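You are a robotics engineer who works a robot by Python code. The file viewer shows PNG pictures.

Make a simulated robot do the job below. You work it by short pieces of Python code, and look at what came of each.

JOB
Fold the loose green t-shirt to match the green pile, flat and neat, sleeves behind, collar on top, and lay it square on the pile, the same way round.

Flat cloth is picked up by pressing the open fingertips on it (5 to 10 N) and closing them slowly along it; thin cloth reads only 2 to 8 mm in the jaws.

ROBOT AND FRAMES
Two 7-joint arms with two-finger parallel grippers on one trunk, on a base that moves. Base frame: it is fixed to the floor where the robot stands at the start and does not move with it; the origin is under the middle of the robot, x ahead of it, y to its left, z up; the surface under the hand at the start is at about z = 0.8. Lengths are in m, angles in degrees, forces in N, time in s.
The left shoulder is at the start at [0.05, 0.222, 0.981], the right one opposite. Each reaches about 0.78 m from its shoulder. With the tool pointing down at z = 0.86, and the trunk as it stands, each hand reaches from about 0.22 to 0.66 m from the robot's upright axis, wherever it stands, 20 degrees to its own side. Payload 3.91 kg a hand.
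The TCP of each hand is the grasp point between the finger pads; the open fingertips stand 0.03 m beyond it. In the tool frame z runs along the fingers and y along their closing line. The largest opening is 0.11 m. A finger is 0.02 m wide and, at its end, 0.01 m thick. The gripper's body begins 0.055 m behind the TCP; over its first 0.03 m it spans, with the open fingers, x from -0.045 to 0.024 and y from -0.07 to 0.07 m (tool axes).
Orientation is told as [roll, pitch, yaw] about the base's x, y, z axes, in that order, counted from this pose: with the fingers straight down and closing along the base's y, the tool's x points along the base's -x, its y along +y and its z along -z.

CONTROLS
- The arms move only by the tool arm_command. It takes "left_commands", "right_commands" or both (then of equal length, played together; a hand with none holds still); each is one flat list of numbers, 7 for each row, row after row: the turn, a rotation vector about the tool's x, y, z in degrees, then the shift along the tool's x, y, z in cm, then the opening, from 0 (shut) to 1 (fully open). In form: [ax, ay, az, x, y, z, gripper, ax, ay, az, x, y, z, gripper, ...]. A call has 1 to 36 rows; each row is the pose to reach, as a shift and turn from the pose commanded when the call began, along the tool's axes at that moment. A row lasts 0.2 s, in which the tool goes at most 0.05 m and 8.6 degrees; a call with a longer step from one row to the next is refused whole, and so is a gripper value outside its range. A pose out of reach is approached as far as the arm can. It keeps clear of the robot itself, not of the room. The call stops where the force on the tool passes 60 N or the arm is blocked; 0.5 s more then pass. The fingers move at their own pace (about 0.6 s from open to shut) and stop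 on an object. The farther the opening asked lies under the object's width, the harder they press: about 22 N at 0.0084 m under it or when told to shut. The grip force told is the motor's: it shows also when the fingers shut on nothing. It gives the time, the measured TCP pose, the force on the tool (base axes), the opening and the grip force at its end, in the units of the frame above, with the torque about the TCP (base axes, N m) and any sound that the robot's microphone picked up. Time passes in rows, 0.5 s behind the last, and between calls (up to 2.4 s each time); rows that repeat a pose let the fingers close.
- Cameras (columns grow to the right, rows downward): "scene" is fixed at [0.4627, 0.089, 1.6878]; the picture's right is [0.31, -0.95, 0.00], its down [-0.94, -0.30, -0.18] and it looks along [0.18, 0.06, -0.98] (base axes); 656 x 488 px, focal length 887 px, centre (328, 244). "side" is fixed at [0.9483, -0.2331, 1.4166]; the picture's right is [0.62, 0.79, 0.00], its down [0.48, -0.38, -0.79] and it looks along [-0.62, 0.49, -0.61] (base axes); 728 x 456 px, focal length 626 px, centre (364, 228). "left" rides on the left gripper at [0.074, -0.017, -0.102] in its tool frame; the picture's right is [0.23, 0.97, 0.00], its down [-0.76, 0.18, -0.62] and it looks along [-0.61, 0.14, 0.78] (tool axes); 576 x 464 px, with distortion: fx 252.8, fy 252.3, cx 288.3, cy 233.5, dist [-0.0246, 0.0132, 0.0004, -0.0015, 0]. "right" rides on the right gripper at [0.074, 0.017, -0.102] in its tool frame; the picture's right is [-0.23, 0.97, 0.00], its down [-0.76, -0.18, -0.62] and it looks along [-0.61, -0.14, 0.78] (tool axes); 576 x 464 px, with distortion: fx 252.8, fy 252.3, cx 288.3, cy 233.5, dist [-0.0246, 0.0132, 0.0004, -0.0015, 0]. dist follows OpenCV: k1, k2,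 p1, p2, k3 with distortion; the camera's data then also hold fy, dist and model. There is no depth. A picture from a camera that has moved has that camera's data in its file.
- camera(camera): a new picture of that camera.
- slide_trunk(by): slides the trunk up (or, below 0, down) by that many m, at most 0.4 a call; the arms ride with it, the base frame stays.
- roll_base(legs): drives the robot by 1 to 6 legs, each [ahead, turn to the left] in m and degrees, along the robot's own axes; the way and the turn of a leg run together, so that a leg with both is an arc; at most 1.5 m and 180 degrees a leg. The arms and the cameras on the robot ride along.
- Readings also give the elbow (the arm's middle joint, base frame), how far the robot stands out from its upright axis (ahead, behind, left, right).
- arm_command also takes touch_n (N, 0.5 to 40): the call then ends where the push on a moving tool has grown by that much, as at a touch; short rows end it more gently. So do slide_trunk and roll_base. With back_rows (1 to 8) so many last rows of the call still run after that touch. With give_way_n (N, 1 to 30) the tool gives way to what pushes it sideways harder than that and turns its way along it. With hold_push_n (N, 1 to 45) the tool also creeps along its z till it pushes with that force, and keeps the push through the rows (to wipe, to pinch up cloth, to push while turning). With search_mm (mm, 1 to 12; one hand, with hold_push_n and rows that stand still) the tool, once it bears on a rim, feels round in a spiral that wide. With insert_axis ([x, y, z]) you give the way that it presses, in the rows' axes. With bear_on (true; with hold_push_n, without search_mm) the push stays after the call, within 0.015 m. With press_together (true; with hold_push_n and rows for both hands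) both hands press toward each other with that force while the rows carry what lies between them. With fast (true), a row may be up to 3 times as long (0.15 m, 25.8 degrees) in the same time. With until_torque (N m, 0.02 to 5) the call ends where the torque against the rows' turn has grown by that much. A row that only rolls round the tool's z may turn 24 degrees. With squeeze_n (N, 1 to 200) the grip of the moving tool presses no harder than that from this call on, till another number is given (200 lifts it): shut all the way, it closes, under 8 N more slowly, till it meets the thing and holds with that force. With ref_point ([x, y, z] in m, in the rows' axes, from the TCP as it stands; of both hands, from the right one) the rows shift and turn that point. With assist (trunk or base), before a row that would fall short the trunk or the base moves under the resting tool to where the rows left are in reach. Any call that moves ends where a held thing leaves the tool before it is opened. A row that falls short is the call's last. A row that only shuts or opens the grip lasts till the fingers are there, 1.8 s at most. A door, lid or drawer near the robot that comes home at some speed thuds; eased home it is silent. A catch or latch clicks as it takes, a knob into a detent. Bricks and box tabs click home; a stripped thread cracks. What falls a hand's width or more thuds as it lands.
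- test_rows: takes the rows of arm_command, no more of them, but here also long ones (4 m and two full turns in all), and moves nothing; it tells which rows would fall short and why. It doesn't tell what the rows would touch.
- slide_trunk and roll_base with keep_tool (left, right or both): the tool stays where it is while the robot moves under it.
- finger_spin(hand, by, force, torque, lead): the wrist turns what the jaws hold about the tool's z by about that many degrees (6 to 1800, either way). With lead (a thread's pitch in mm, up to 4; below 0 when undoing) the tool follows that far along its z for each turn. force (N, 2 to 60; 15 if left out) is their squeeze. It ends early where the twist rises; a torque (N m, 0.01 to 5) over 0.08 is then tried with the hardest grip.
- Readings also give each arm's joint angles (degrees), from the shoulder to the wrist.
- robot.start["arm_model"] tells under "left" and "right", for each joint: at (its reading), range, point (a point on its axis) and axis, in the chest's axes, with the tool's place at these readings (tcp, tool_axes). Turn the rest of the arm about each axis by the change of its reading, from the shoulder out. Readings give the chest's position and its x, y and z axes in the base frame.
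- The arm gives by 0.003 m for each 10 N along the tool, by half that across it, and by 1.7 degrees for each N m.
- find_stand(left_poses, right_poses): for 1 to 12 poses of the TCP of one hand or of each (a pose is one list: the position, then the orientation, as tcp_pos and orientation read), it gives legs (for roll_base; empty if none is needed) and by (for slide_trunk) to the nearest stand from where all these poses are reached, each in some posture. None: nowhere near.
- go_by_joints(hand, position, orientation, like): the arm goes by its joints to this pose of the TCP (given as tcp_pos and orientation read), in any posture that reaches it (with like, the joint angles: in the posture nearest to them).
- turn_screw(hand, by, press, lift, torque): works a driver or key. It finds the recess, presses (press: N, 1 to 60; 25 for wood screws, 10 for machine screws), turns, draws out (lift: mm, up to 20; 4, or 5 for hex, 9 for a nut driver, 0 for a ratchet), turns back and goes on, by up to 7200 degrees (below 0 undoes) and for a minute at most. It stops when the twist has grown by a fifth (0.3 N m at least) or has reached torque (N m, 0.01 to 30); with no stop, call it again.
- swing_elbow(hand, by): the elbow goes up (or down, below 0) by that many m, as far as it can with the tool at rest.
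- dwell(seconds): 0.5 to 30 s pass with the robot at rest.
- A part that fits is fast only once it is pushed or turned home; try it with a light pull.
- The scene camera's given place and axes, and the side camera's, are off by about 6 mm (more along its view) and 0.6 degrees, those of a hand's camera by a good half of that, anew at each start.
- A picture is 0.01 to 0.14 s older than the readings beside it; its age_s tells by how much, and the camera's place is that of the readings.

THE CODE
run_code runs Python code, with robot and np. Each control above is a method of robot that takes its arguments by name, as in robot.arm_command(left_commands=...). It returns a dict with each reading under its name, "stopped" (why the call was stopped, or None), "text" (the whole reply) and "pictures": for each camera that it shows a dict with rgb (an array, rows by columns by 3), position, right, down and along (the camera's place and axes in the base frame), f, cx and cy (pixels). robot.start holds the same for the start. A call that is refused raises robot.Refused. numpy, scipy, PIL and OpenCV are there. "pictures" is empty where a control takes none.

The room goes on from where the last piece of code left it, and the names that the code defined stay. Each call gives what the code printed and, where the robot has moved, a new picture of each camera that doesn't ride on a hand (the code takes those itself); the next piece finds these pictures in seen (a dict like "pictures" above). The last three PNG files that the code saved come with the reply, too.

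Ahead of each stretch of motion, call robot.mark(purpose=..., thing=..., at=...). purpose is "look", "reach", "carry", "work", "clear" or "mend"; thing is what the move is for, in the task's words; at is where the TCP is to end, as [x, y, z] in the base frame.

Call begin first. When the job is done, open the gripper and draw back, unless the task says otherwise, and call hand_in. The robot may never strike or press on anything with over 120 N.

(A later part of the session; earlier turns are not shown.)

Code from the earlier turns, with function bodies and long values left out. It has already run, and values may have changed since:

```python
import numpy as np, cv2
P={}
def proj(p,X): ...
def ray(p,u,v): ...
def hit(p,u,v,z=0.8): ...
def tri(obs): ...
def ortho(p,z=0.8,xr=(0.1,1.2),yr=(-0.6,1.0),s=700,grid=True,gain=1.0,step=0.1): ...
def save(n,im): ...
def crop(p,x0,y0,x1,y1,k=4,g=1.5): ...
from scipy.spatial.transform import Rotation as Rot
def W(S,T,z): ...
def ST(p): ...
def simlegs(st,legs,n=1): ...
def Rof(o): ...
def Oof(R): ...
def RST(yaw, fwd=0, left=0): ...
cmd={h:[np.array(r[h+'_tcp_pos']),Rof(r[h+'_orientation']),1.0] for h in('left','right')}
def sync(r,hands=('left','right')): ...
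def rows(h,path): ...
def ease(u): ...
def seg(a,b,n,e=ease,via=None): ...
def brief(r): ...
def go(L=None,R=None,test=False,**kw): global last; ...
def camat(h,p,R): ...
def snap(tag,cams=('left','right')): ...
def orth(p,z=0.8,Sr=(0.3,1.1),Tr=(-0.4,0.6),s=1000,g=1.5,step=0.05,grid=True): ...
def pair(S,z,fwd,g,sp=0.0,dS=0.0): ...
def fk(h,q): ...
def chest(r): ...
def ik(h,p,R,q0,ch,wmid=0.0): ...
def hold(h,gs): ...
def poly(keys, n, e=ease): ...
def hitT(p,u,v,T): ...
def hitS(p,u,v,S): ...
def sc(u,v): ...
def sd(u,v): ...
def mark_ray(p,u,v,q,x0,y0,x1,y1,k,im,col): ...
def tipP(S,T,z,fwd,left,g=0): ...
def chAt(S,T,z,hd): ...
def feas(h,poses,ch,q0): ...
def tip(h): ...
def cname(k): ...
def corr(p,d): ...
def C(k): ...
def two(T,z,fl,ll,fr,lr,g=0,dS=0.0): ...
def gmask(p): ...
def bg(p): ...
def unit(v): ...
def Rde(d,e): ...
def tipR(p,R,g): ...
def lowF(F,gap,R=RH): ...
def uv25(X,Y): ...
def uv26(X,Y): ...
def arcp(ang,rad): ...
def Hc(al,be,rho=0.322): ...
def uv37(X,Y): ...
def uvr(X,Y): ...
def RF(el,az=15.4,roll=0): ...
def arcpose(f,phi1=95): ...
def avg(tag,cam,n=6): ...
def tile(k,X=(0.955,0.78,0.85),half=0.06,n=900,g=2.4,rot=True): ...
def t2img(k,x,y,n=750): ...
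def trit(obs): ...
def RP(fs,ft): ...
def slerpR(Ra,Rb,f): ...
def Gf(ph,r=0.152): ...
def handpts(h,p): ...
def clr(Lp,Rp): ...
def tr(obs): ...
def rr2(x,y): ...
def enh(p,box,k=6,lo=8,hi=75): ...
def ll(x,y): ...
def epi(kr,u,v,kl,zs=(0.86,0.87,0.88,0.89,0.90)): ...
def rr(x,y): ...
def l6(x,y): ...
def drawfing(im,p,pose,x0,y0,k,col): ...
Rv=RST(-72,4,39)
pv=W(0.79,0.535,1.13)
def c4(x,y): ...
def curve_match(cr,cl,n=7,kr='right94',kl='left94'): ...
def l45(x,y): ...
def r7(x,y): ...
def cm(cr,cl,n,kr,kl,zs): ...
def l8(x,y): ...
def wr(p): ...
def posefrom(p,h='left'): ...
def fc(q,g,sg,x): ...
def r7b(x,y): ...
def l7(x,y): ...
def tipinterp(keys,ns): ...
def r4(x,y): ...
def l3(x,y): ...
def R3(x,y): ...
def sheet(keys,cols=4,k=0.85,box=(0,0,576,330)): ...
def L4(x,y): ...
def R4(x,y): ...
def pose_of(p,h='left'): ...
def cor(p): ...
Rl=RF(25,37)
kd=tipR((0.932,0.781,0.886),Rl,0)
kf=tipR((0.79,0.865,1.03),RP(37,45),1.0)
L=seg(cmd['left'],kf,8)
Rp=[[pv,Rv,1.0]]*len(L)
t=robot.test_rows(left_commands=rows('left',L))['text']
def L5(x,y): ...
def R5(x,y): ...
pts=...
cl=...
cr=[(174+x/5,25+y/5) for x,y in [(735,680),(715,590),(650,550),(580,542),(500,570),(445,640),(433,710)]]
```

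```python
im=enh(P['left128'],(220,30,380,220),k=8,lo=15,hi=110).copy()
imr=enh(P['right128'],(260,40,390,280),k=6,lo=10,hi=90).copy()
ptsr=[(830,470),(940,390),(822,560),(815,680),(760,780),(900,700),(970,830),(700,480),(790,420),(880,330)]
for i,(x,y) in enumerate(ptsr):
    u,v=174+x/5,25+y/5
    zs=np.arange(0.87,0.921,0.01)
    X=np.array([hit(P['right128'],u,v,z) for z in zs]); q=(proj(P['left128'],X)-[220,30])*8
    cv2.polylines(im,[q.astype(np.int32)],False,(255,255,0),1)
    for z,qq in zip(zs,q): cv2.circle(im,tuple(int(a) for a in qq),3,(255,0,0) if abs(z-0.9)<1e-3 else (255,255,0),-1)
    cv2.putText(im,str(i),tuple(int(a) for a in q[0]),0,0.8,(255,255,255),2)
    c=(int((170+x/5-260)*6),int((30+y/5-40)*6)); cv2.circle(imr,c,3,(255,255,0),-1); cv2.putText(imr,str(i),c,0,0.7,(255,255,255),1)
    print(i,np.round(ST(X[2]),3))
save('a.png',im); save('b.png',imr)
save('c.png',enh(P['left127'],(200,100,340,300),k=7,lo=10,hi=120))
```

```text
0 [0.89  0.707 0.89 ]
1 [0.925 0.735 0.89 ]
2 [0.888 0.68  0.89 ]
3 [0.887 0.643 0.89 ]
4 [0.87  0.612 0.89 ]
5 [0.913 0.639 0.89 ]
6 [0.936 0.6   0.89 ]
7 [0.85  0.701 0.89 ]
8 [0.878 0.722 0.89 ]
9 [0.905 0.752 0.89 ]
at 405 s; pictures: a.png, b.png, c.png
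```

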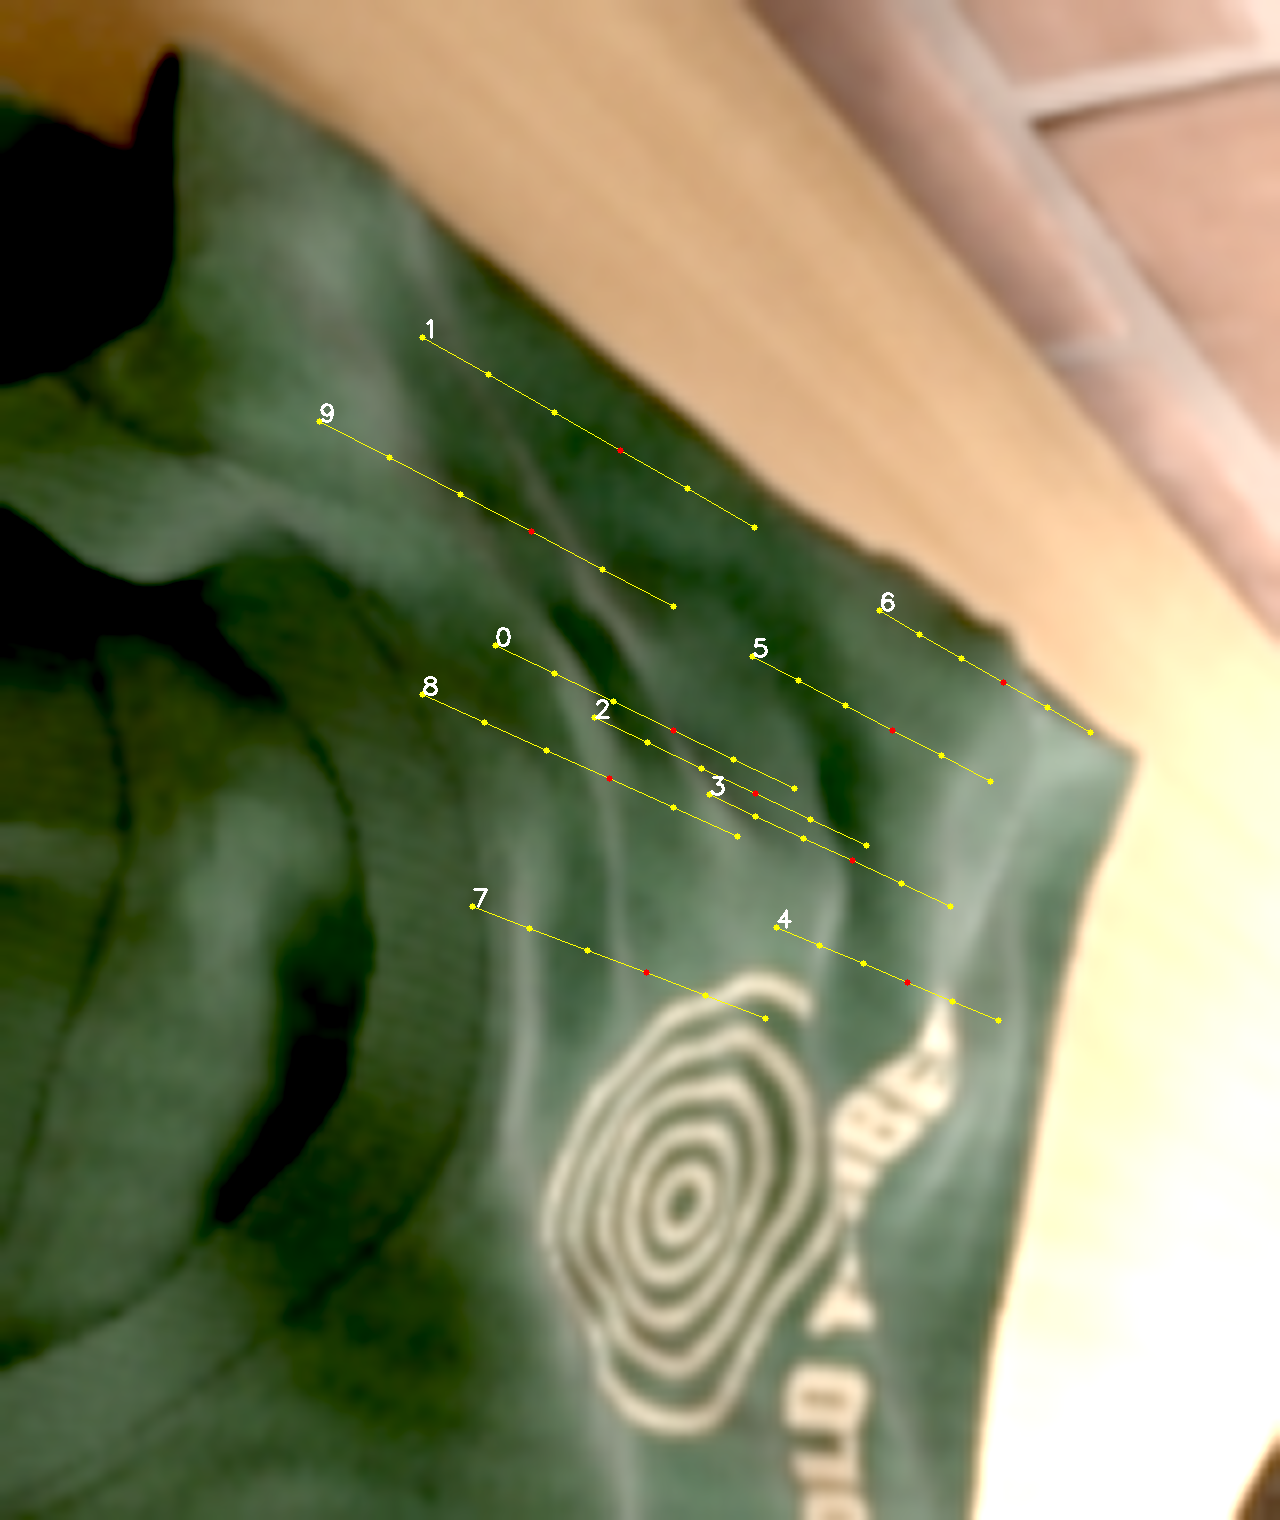

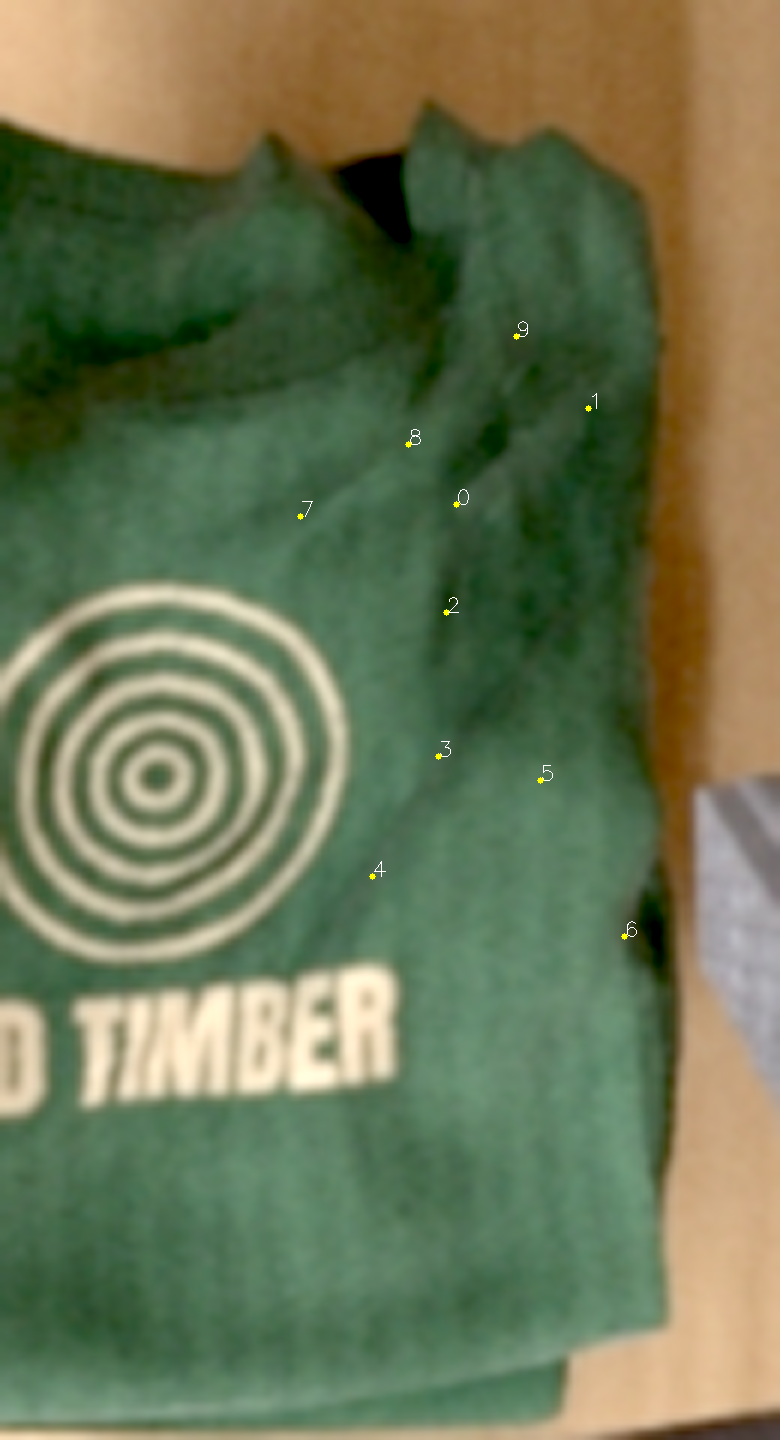

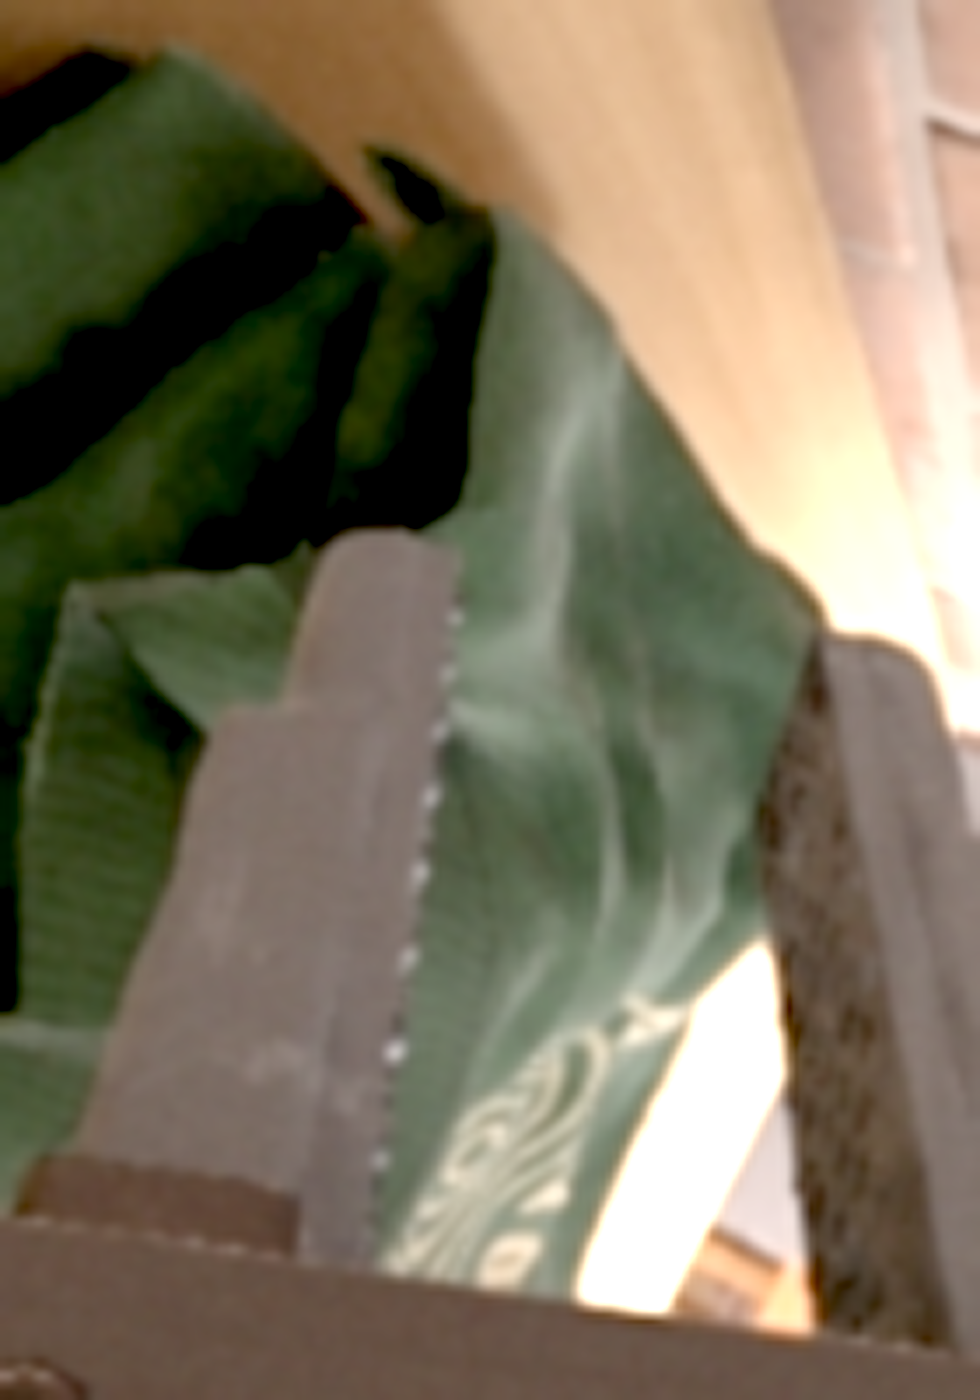

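```python
Rp_=RP(35,0)
print(np.round(ST(Rp_[:,0]),2),np.round(ST(Rp_[:,1]),2),np.round(ST(Rp_[:,2]),2))
kA=tipR((0.882,0.668,0.925),Rp_,0.36)
kB=tipR((0.882,0.668,0.878),Rp_,0.36)
print(np.degrees(np.linalg.norm(Rot.from_matrix(cmd['left'][1].T@Rp_).as_rotvec())))
L=seg(cmd['left'],kA,10,via=W(0.84,0.72,1.02))
L2=seg(kA,kB,4,e=lambda u:u)
print([wr(p) for p in L+L2]); print(clr(L+L2,[cmd['right']]*14)); print([round(float(handpts('left',p)[:,2].min()),3) for p in L+L2])
print(robot.test_rows(left_commands=rows('left',L+L2))['text'])
```

```text
[ 0.82 -0.    0.57] [ 0. -1.  0.] [ 0.57  0.   -0.82]
45.50587773387289
[0.448, 0.437, 0.426, 0.419, 0.416, 0.417, 0.421, 0.427, 0.433, 0.437, 0.439, 0.441, 0.443, 0.446]
[0.236, 0.214, 0.192, 0.174, 0.14, 0.114, 0.093, 0.086, 0.085, 0.07, 0.07, 0.069, 0.068, 0.068]
[0.978, 0.977, 0.973, 0.969, 0.962, 0.954, 0.945, 0.935, 0.926, 0.919, 0.908, 0.896, 0.884, 0.872]
every row is in reach
at 405 s; pictures: scene, side
```

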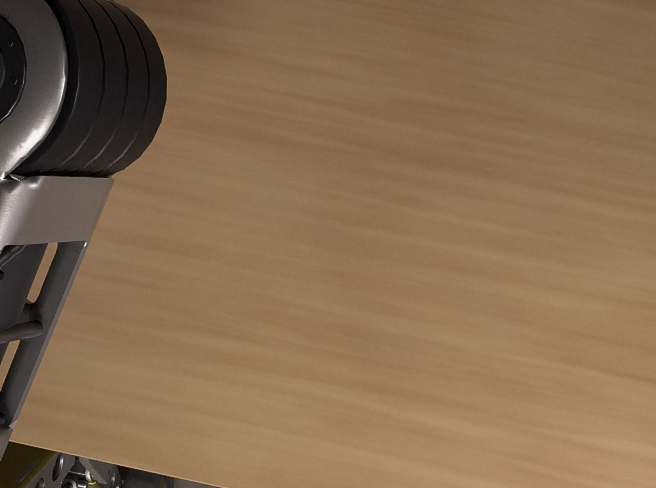

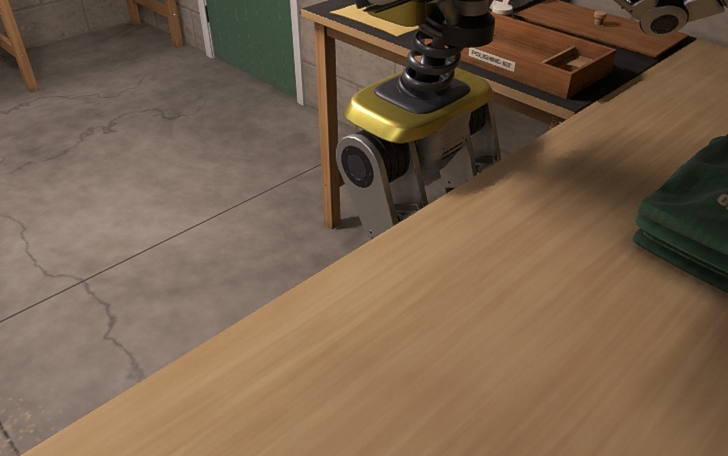

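```python
robot.mark(purpose='work',thing="folded t-shirt (pat flat)",at=[float(x) for x in kB[0]])
t=robot.test_rows(left_commands=rows('left',L))['text']
assert t.startswith('every')
r=go(L=L)
for c in ['left','right']: snap('129',[c])
r=go(L=L2,touch_n=7)
print(r['left_contact_force'])
for c in ['left','right']: snap('130',[c])
sync(r,['left'])
print(np.round(ST(tip('left')),4) if np.ndim(tip('left'))==1 else tip('left'))
r=go(L=seg(cmd['left'],kA,3))
for c in ['left','right']: avg('131',c,4)
save('a.png',np.hstack([enh(P[k],(130,60,450,330),k=2,lo=3,hi=110) for k in ['left129','left130','left131']]))
save('b.png',np.hstack([enh(P[k],(170,30,420,300),k=2.6,lo=3,hi=110) for k in ['right129','right130','right131']]))
```

```text
t 407.4 stopped None
  left ST [0.8657 0.6682 0.9497] o [-0.1, 35.3, -173.8] F [-2.1  1.8  2.3] gap 0.0399 gf 0.0 q [48.5, 22.9, -41.3, 89.5, -153.8, 84.8, 36.6] elb [0.539 0.831 1.006]
  right ST [0.7903 0.5349 1.1304] o [17.8, 35.6, -61.5] F [ 1.5  0.7 -1.6] gap 0.1099 gf 0.1 q [116.6, 20.4, -112.4, 78.8, -38.7, 51.1, -63.6] elb [0.589 0.198 1.301]
  chest [0.275 0.5   1.18 ] [0.215, 0.5243, 7.3]
t 409.7 stopped None
  left ST [0.8646 0.6682 0.903 ] o [0.0, 35.3, -173.8] F [0.1 1.9 3.4] gap 0.0399 gf 0.0 q [46.3, 24.7, -46.5, 86.7, -154.0, 77.1, 39.6] elb [0.53  0.838 0.998]
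  right ST [0.79   0.5348 1.1301] o [17.8, 35.6, -61.5] F [ 1.3  1.7 -1.9] gap 0.1099 gf 0.0 q [116.6, 20.4, -112.4, 78.8, -38.7, 51.1, -63.6] elb [0.589 0.198 1.3  ]
  chest [0.275 0.5   1.179] [0.215, 0.5243, 7.3]
[-0.1, 1.9, 3.4]
[0.949  0.5691 0.8785]
t 410.8 stopped None
  left ST [0.8654 0.6682 0.949 ] o [0.1, 34.7, -173.8] F [-0.7  2.3  0.8] gap 0.0399 gf 0.0 q [50.7, 24.8, -45.0, 89.1, -150.7, 83.7, 38.9] elb [0.543 0.839 1.016]
  right ST [0.7902 0.5348 1.13  ] o [17.8, 35.6, -61.5] F [ 1.2  1.7 -1.9] gap 0.1099 gf 0.0 q [116.6, 20.4, -112.4, 78.8, -38.7, 51.1, -63.6] elb [0.589 0.198 1.3  ]
  chest [0.275 0.5   1.179] [0.215, 0.5243, 7.2]
at 411 s; pictures: scene, side, a.png, b.png
```

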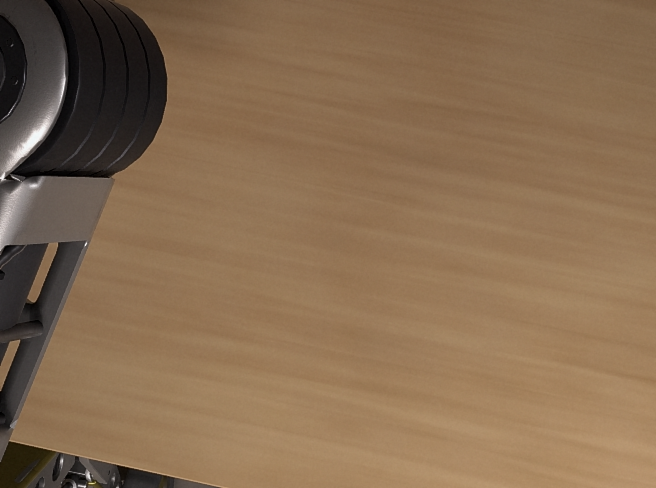

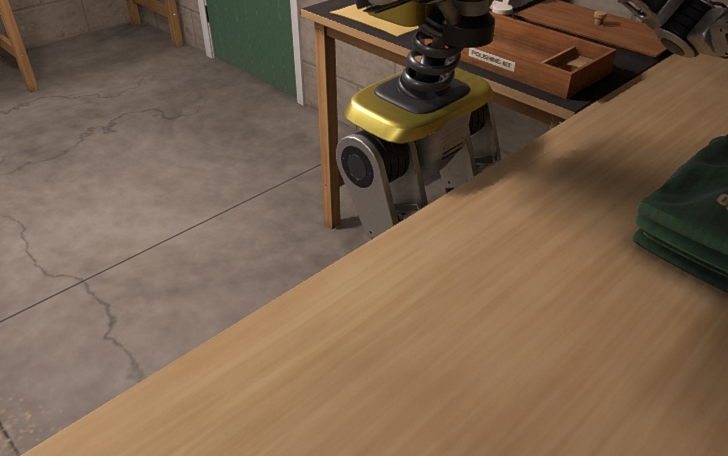

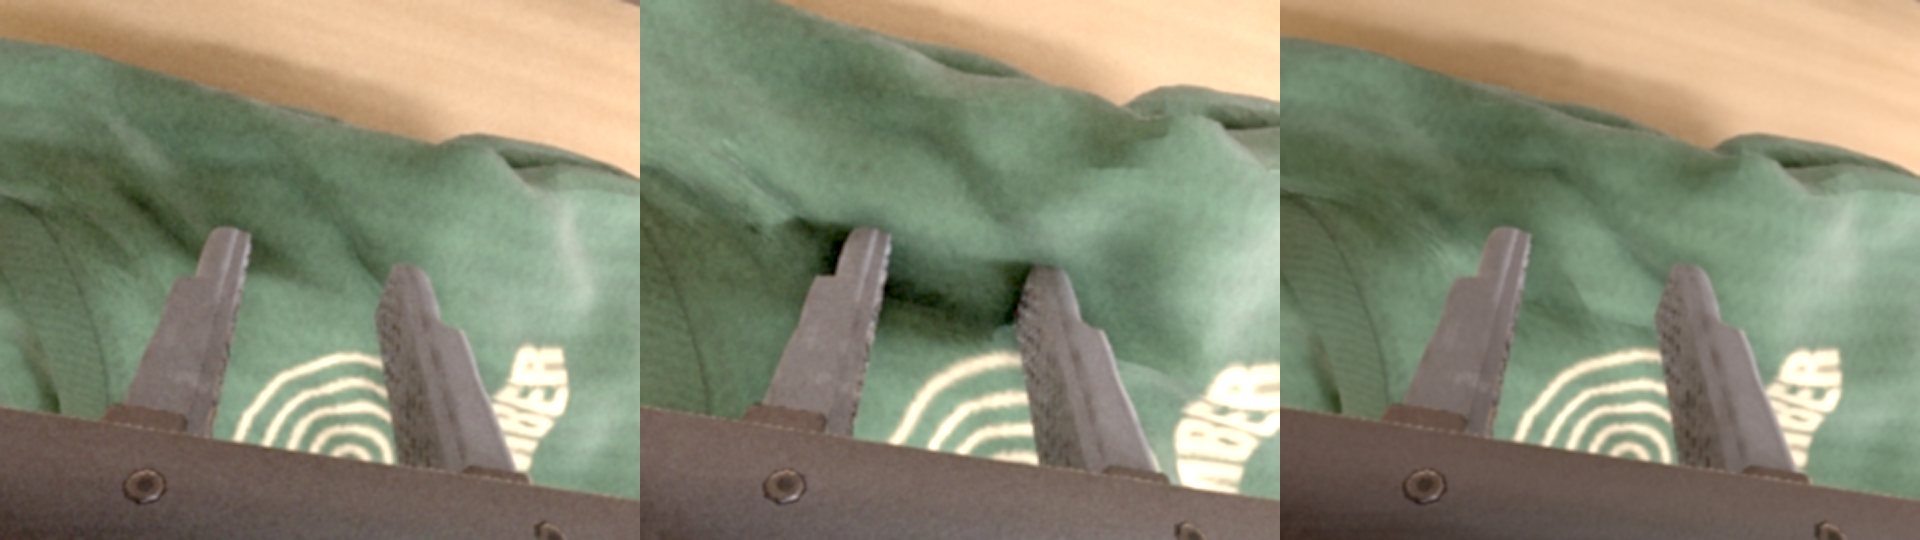

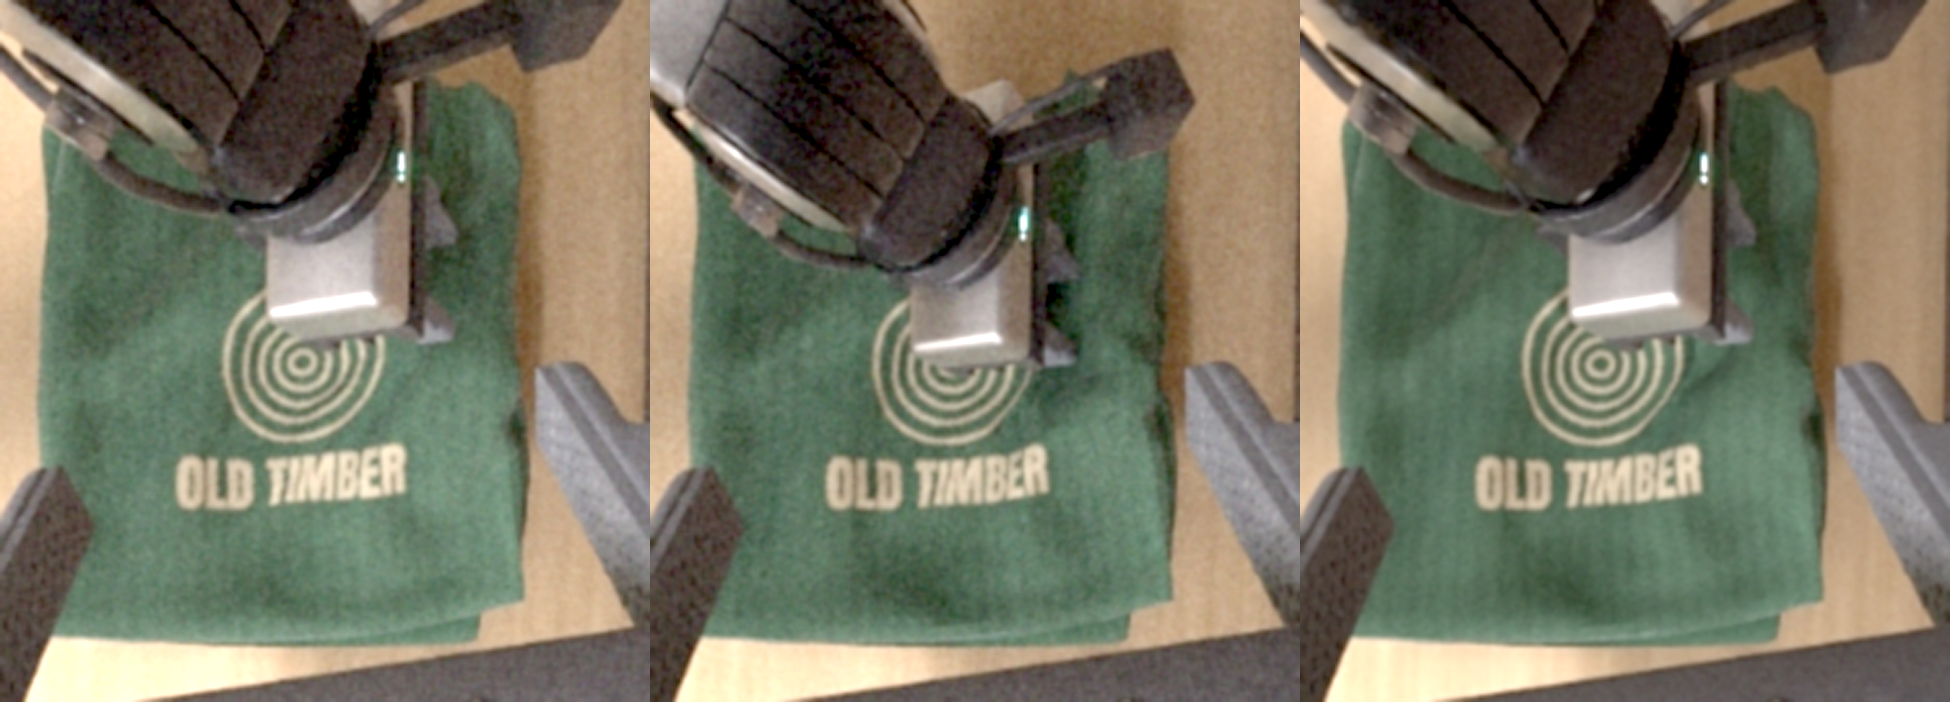

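```python
save('a.png',np.hstack([enh(P[k],(220,90,520,320),k=3.3,lo=3,hi=130) for k in ['left129','left131']]))
save('b.png',crop(P['left131'],0,0,576,340,k=3,g=1.6))
save('c.png',np.hstack([enh(P[k],(230,110,390,290),k=6,lo=3,hi=130) for k in ['right128','right131']]))
```

```text
at 411 s; pictures: a.png, b.png, c.png
```

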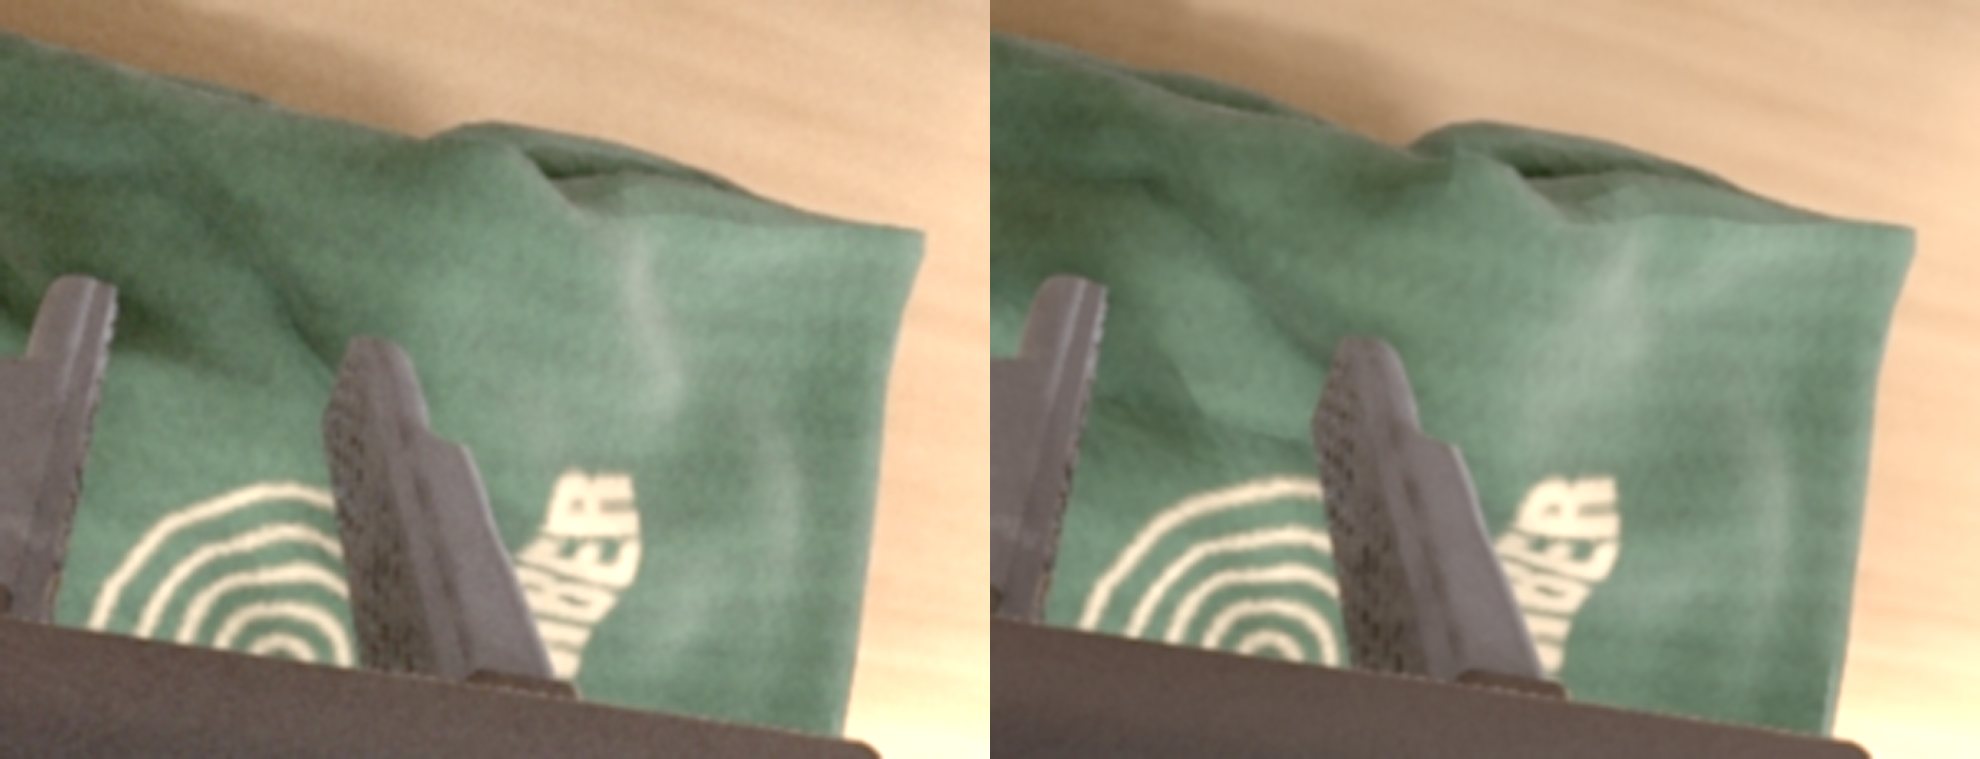

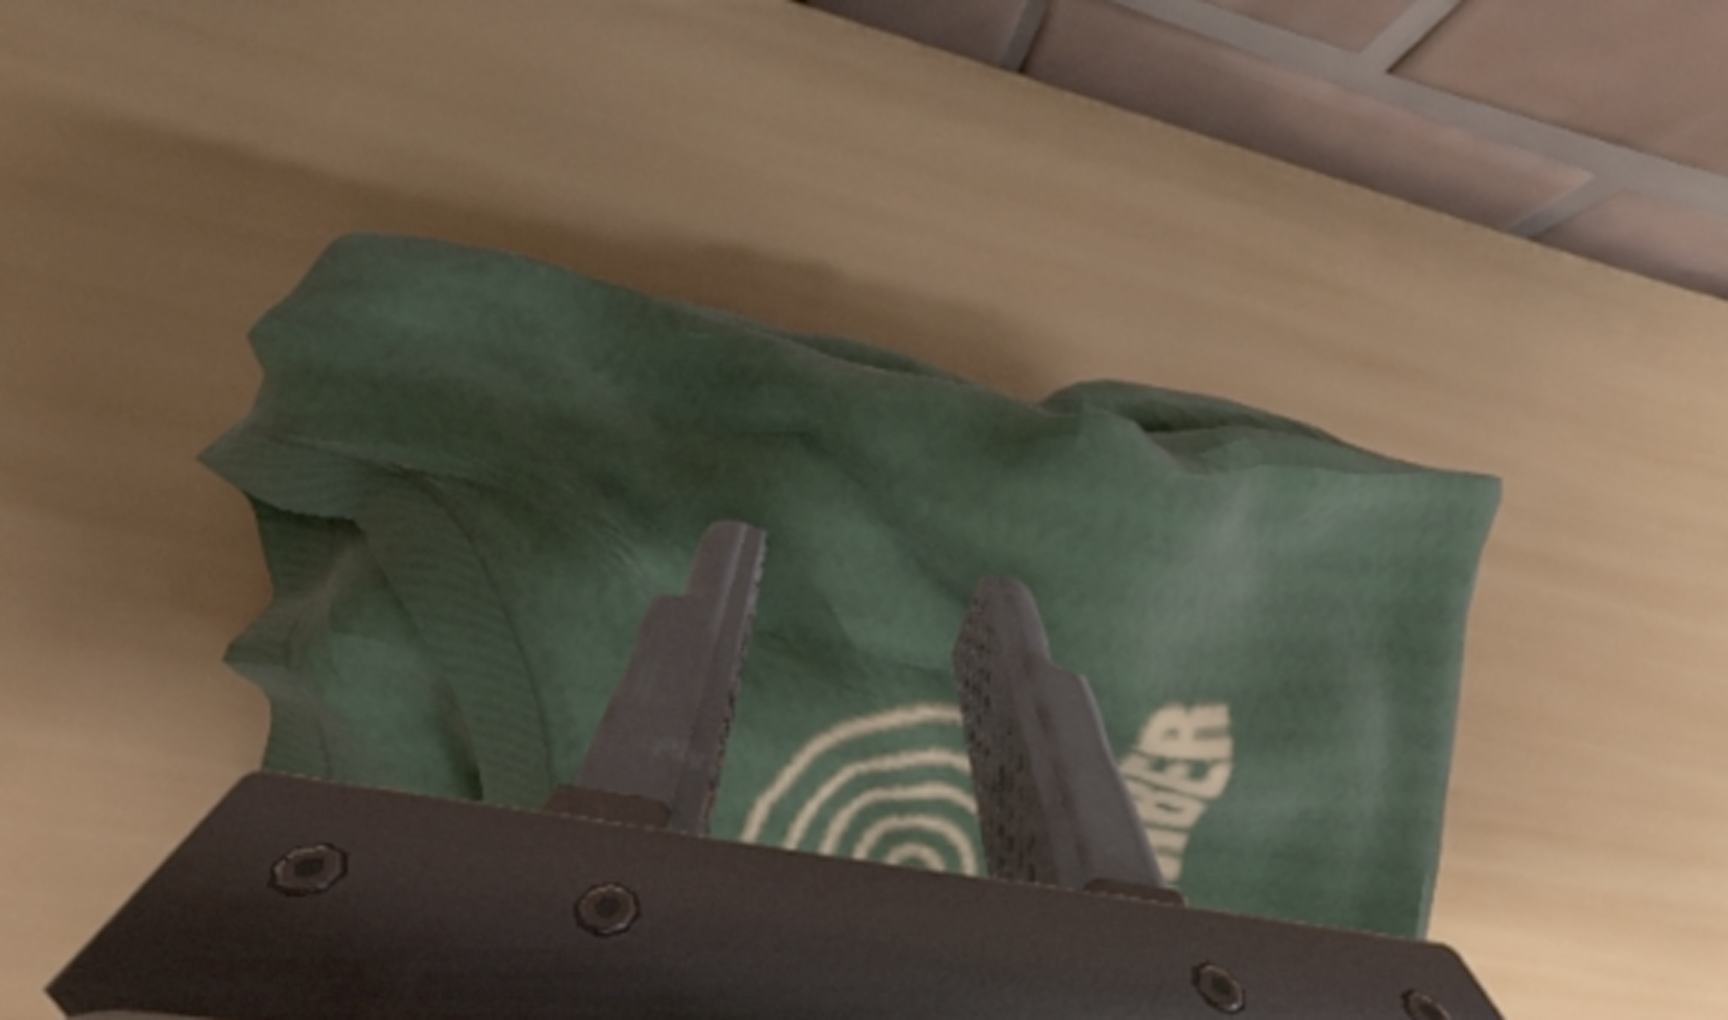

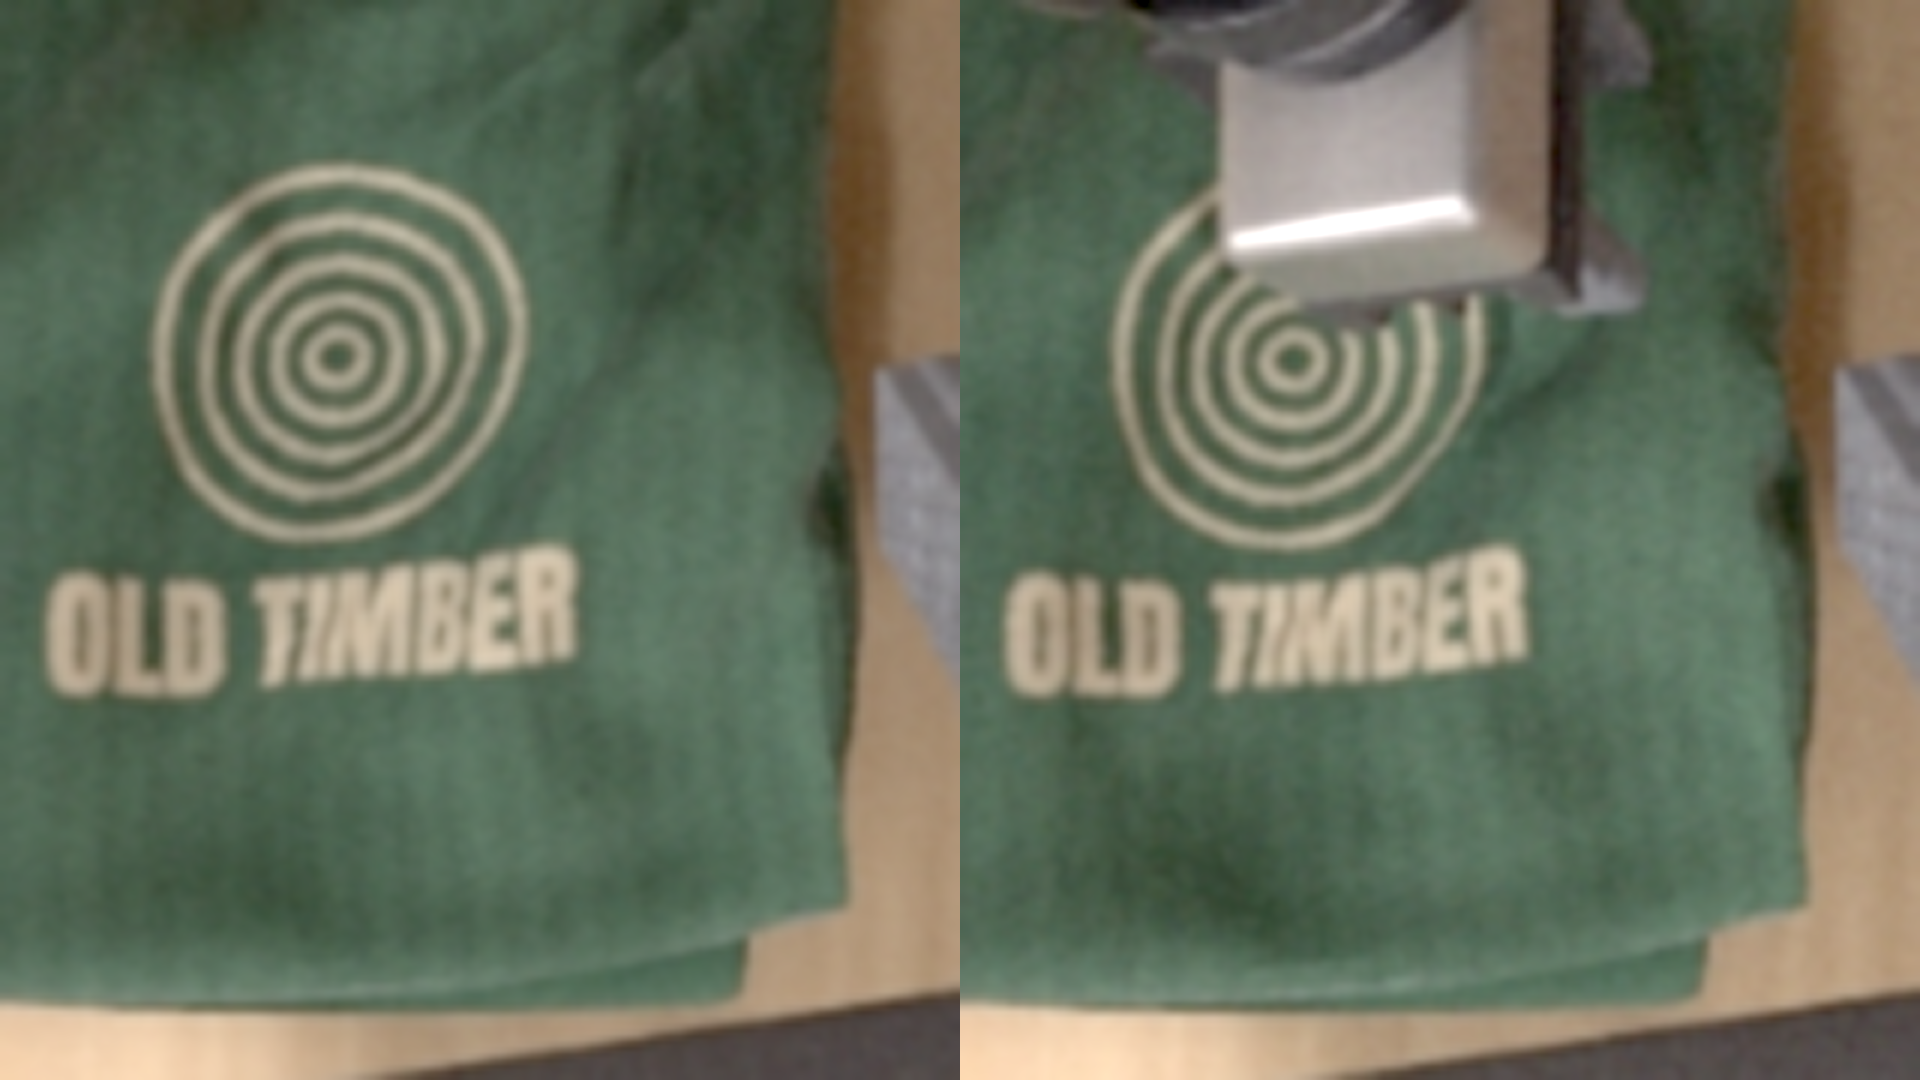

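```python
def La(k,x,y): return (k,220+x/3.3,90+y/3.3)
def Ra(k,x,y): return (k,230+x/6+4,110+y/6-5)
print('before')
for n,a,b in [('R foot',(632,475),(578,658)),('R head',(562,472),(568,548)),('corner',(925,233),(848,908)),('edge peak',(490,143),(838,400)),('kink',(590,215),(808,510))]:
    print(n,tr([La('left129',*a),Ra('right128',*b)]))
print('after')
for n,a,b in [('R foot',(1615-990,480),(1528-960,657)),('R head',(1533-990,478),(1515-960,548)),('corner',(1915-990,230),(1808-960,908)),('edge peak',(1460-990,152),(1785-960,400)),('kink',(1575-990,222),(1760-960,510))]:
    print(n,tr([La('left131',*a),Ra('right131',*b)]))
print(tr([('left129',220+490/3.3,90+143/3.3),('left128',220+1005/8,30+632/8)]))
print(tr([('left129',220+925/3.3,90+233/3.3),('left128',140+1110/5,625/5)]))
print(tr([('left129',220+632/3.3,90+475/3.3),('left128',220+950/8,30+1020/8)]))
```

```text
before
R foot (array([0.8772, 0.5653, 0.8948]), [[0.5, -0.8], [-0.4, -0.1]])
R head (array([0.8728, 0.5901, 0.9067]), [[-0.8, 1.1], [0.7, 0.2]])
corner (array([0.9473, 0.5036, 0.8959]), [[0.5, -0.8], [-0.4, -0.0]])
edge peak (array([0.932 , 0.6249, 0.9209]), [[0.4, -1.0], [-0.4, -0.0]])
kink (array([0.9259, 0.5997, 0.9164]), [[1.1, -2.1], [-1.0, -0.1]])
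after
R foot (array([0.8751, 0.5657, 0.8929]), [[0.6, -0.9], [-0.5, -0.2]])
R head (array([0.8706, 0.591 , 0.9011]), [[-0.4, 0.6], [0.3, 0.1]])
corner (array([0.9474, 0.5035, 0.8949]), [[0.8, -1.2], [-0.7, -0.1]])
edge peak (array([0.9312, 0.6264, 0.9149]), [[0.6, -1.5], [-0.7, -0.0]])
kink (array([0.9242, 0.5999, 0.915 ]), [[1.4, -2.6], [-1.3, -0.1]])
(array([0.934 , 0.6214, 0.9117]), [[-0.3, 1.8], [0.3, -0.8]])
(array([0.9534, 0.4862, 0.8785]), [[-0.3, 1.1], [0.2, -0.5]])
(array([0.8745, 0.5547, 0.8798]), [[0.3, 3.4], [0.0, -1.6]])
at 411 s; pictures: none, as the robot has not moved
```

```python
kA2=tipR((0.915,0.603,0.935),Rp_,0.36)
kB2=tipR((0.915,0.603,0.879),Rp_,0.36)
kR=[W(0.77,0.425,1.13),Rv,1.0]
L=seg(cmd['left'],kA2,8,e=lambda u:ease(u)**1.5); Rp=seg(cmd['right'],kR,8,e=lambda u:ease(min(1,u*1.3)))
L2=seg(kA2,kB2,4,e=lambda u:u)
print([wr(p) for p in L+L2]); c=clr(L+L2,Rp+[kR]*4); print(c)
t=robot.test_rows(left_commands=rows('left',L+L2),right_commands=rows('right',Rp+[kR]*4))['text']; print(t)
if t.startswith('every') and min(c)>0.04:
    robot.mark(purpose='work',thing="folded t-shirt (pat flat)",at=[float(x) for x in kB2[0]])
    r=go(L=L,R=Rp)
    for c in ['left','right']: snap('132',[c])
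    r=go(L=L2,touch_n=7)
    for c in ['left','right']: snap('133',[c])
    sync(r,['left'])
    r=go(L=seg(cmd['left'],kA2,3))
    for c in ['left','right']: avg('134',c,4)
    save('a.png',np.hstack([enh(P[k],(130,60,450,330),k=2,lo=3,hi=110) for k in ['left132','left133','left134']]))
    save('b.png',np.hstack([enh(P[k],(170,0,420,270),k=2.6,lo=3,hi=110) for k in ['right132','right133','right134']]))
```

```text
[0.438, 0.441, 0.445, 0.452, 0.459, 0.467, 0.475, 0.48, 0.482, 0.484, 0.486, 0.489]
[0.082, 0.095, 0.105, 0.112, 0.117, 0.117, 0.106, 0.097, 0.099, 0.101, 0.104, 0.105]
every row is in reach
t 412.8 stopped None
  left ST [0.8985 0.6034 0.9593] o [0.0, 34.7, -173.8] F [0.1 2.  0.5] gap 0.0399 gf 0.0 q [61.4, 15.5, -55.1, 75.4, -148.8, 80.5, 44.1] elb [0.582 0.792 1.049]
  right ST [0.7697 0.4252 1.1303] o [17.8, 35.6, -61.5] F [ 2.   0.6 -2.4] gap 0.1099 gf 0.0 q [120.1, 39.2, -114.7, 90.9, -39.8, 55.4, -69.5] elb [0.546 0.109 1.293]
  chest [0.275 0.5   1.178] [0.215, 0.5243, 7.3]
t 415.5 stopped None
  left ST [0.898  0.6035 0.9033] o [0.0, 34.9, -173.8] F [0.  0.2 3.4] gap 0.0399 gf 0.0 q [58.7, 16.3, -61.1, 71.8, -149.5, 72.0, 47.3] elb [0.574 0.795 1.037]
  right ST [0.7697 0.4251 1.1303] o [17.8, 35.6, -61.5] F [ 2.3  0.6 -2.5] gap 0.1099 gf 0.0 q [120.0, 39.2, -114.8, 91.0, -39.8, 55.3, -69.5] elb [0.546 0.109 1.294]
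  chest [0.275 0.5   1.18 ] [0.215, 0.5243, 7.3]
t 416.5 stopped None
  left ST [0.8976 0.6027 0.9595] o [0.0, 34.8, -173.8] F [0.4 0.7 0. ] gap 0.0399 gf 0.1 q [63.4, 16.9, -59.1, 75.6, -146.1, 79.0, 46.5] elb [0.585 0.798 1.059]
  right ST [0.7698 0.4251 1.1302] o [17.8, 35.6, -61.5] F [ 2.3  0.5 -2.5] gap 0.1099 gf 0.1 q [120.0, 39.2, -114.7, 91.0, -39.8, 55.3, -69.5] elb [0.546 0.109 1.294]
  chest [0.275 0.5   1.18 ] [0.215, 0.5243, 7.2]
at 416 s; pictures: scene, side, a.png, b.png
```

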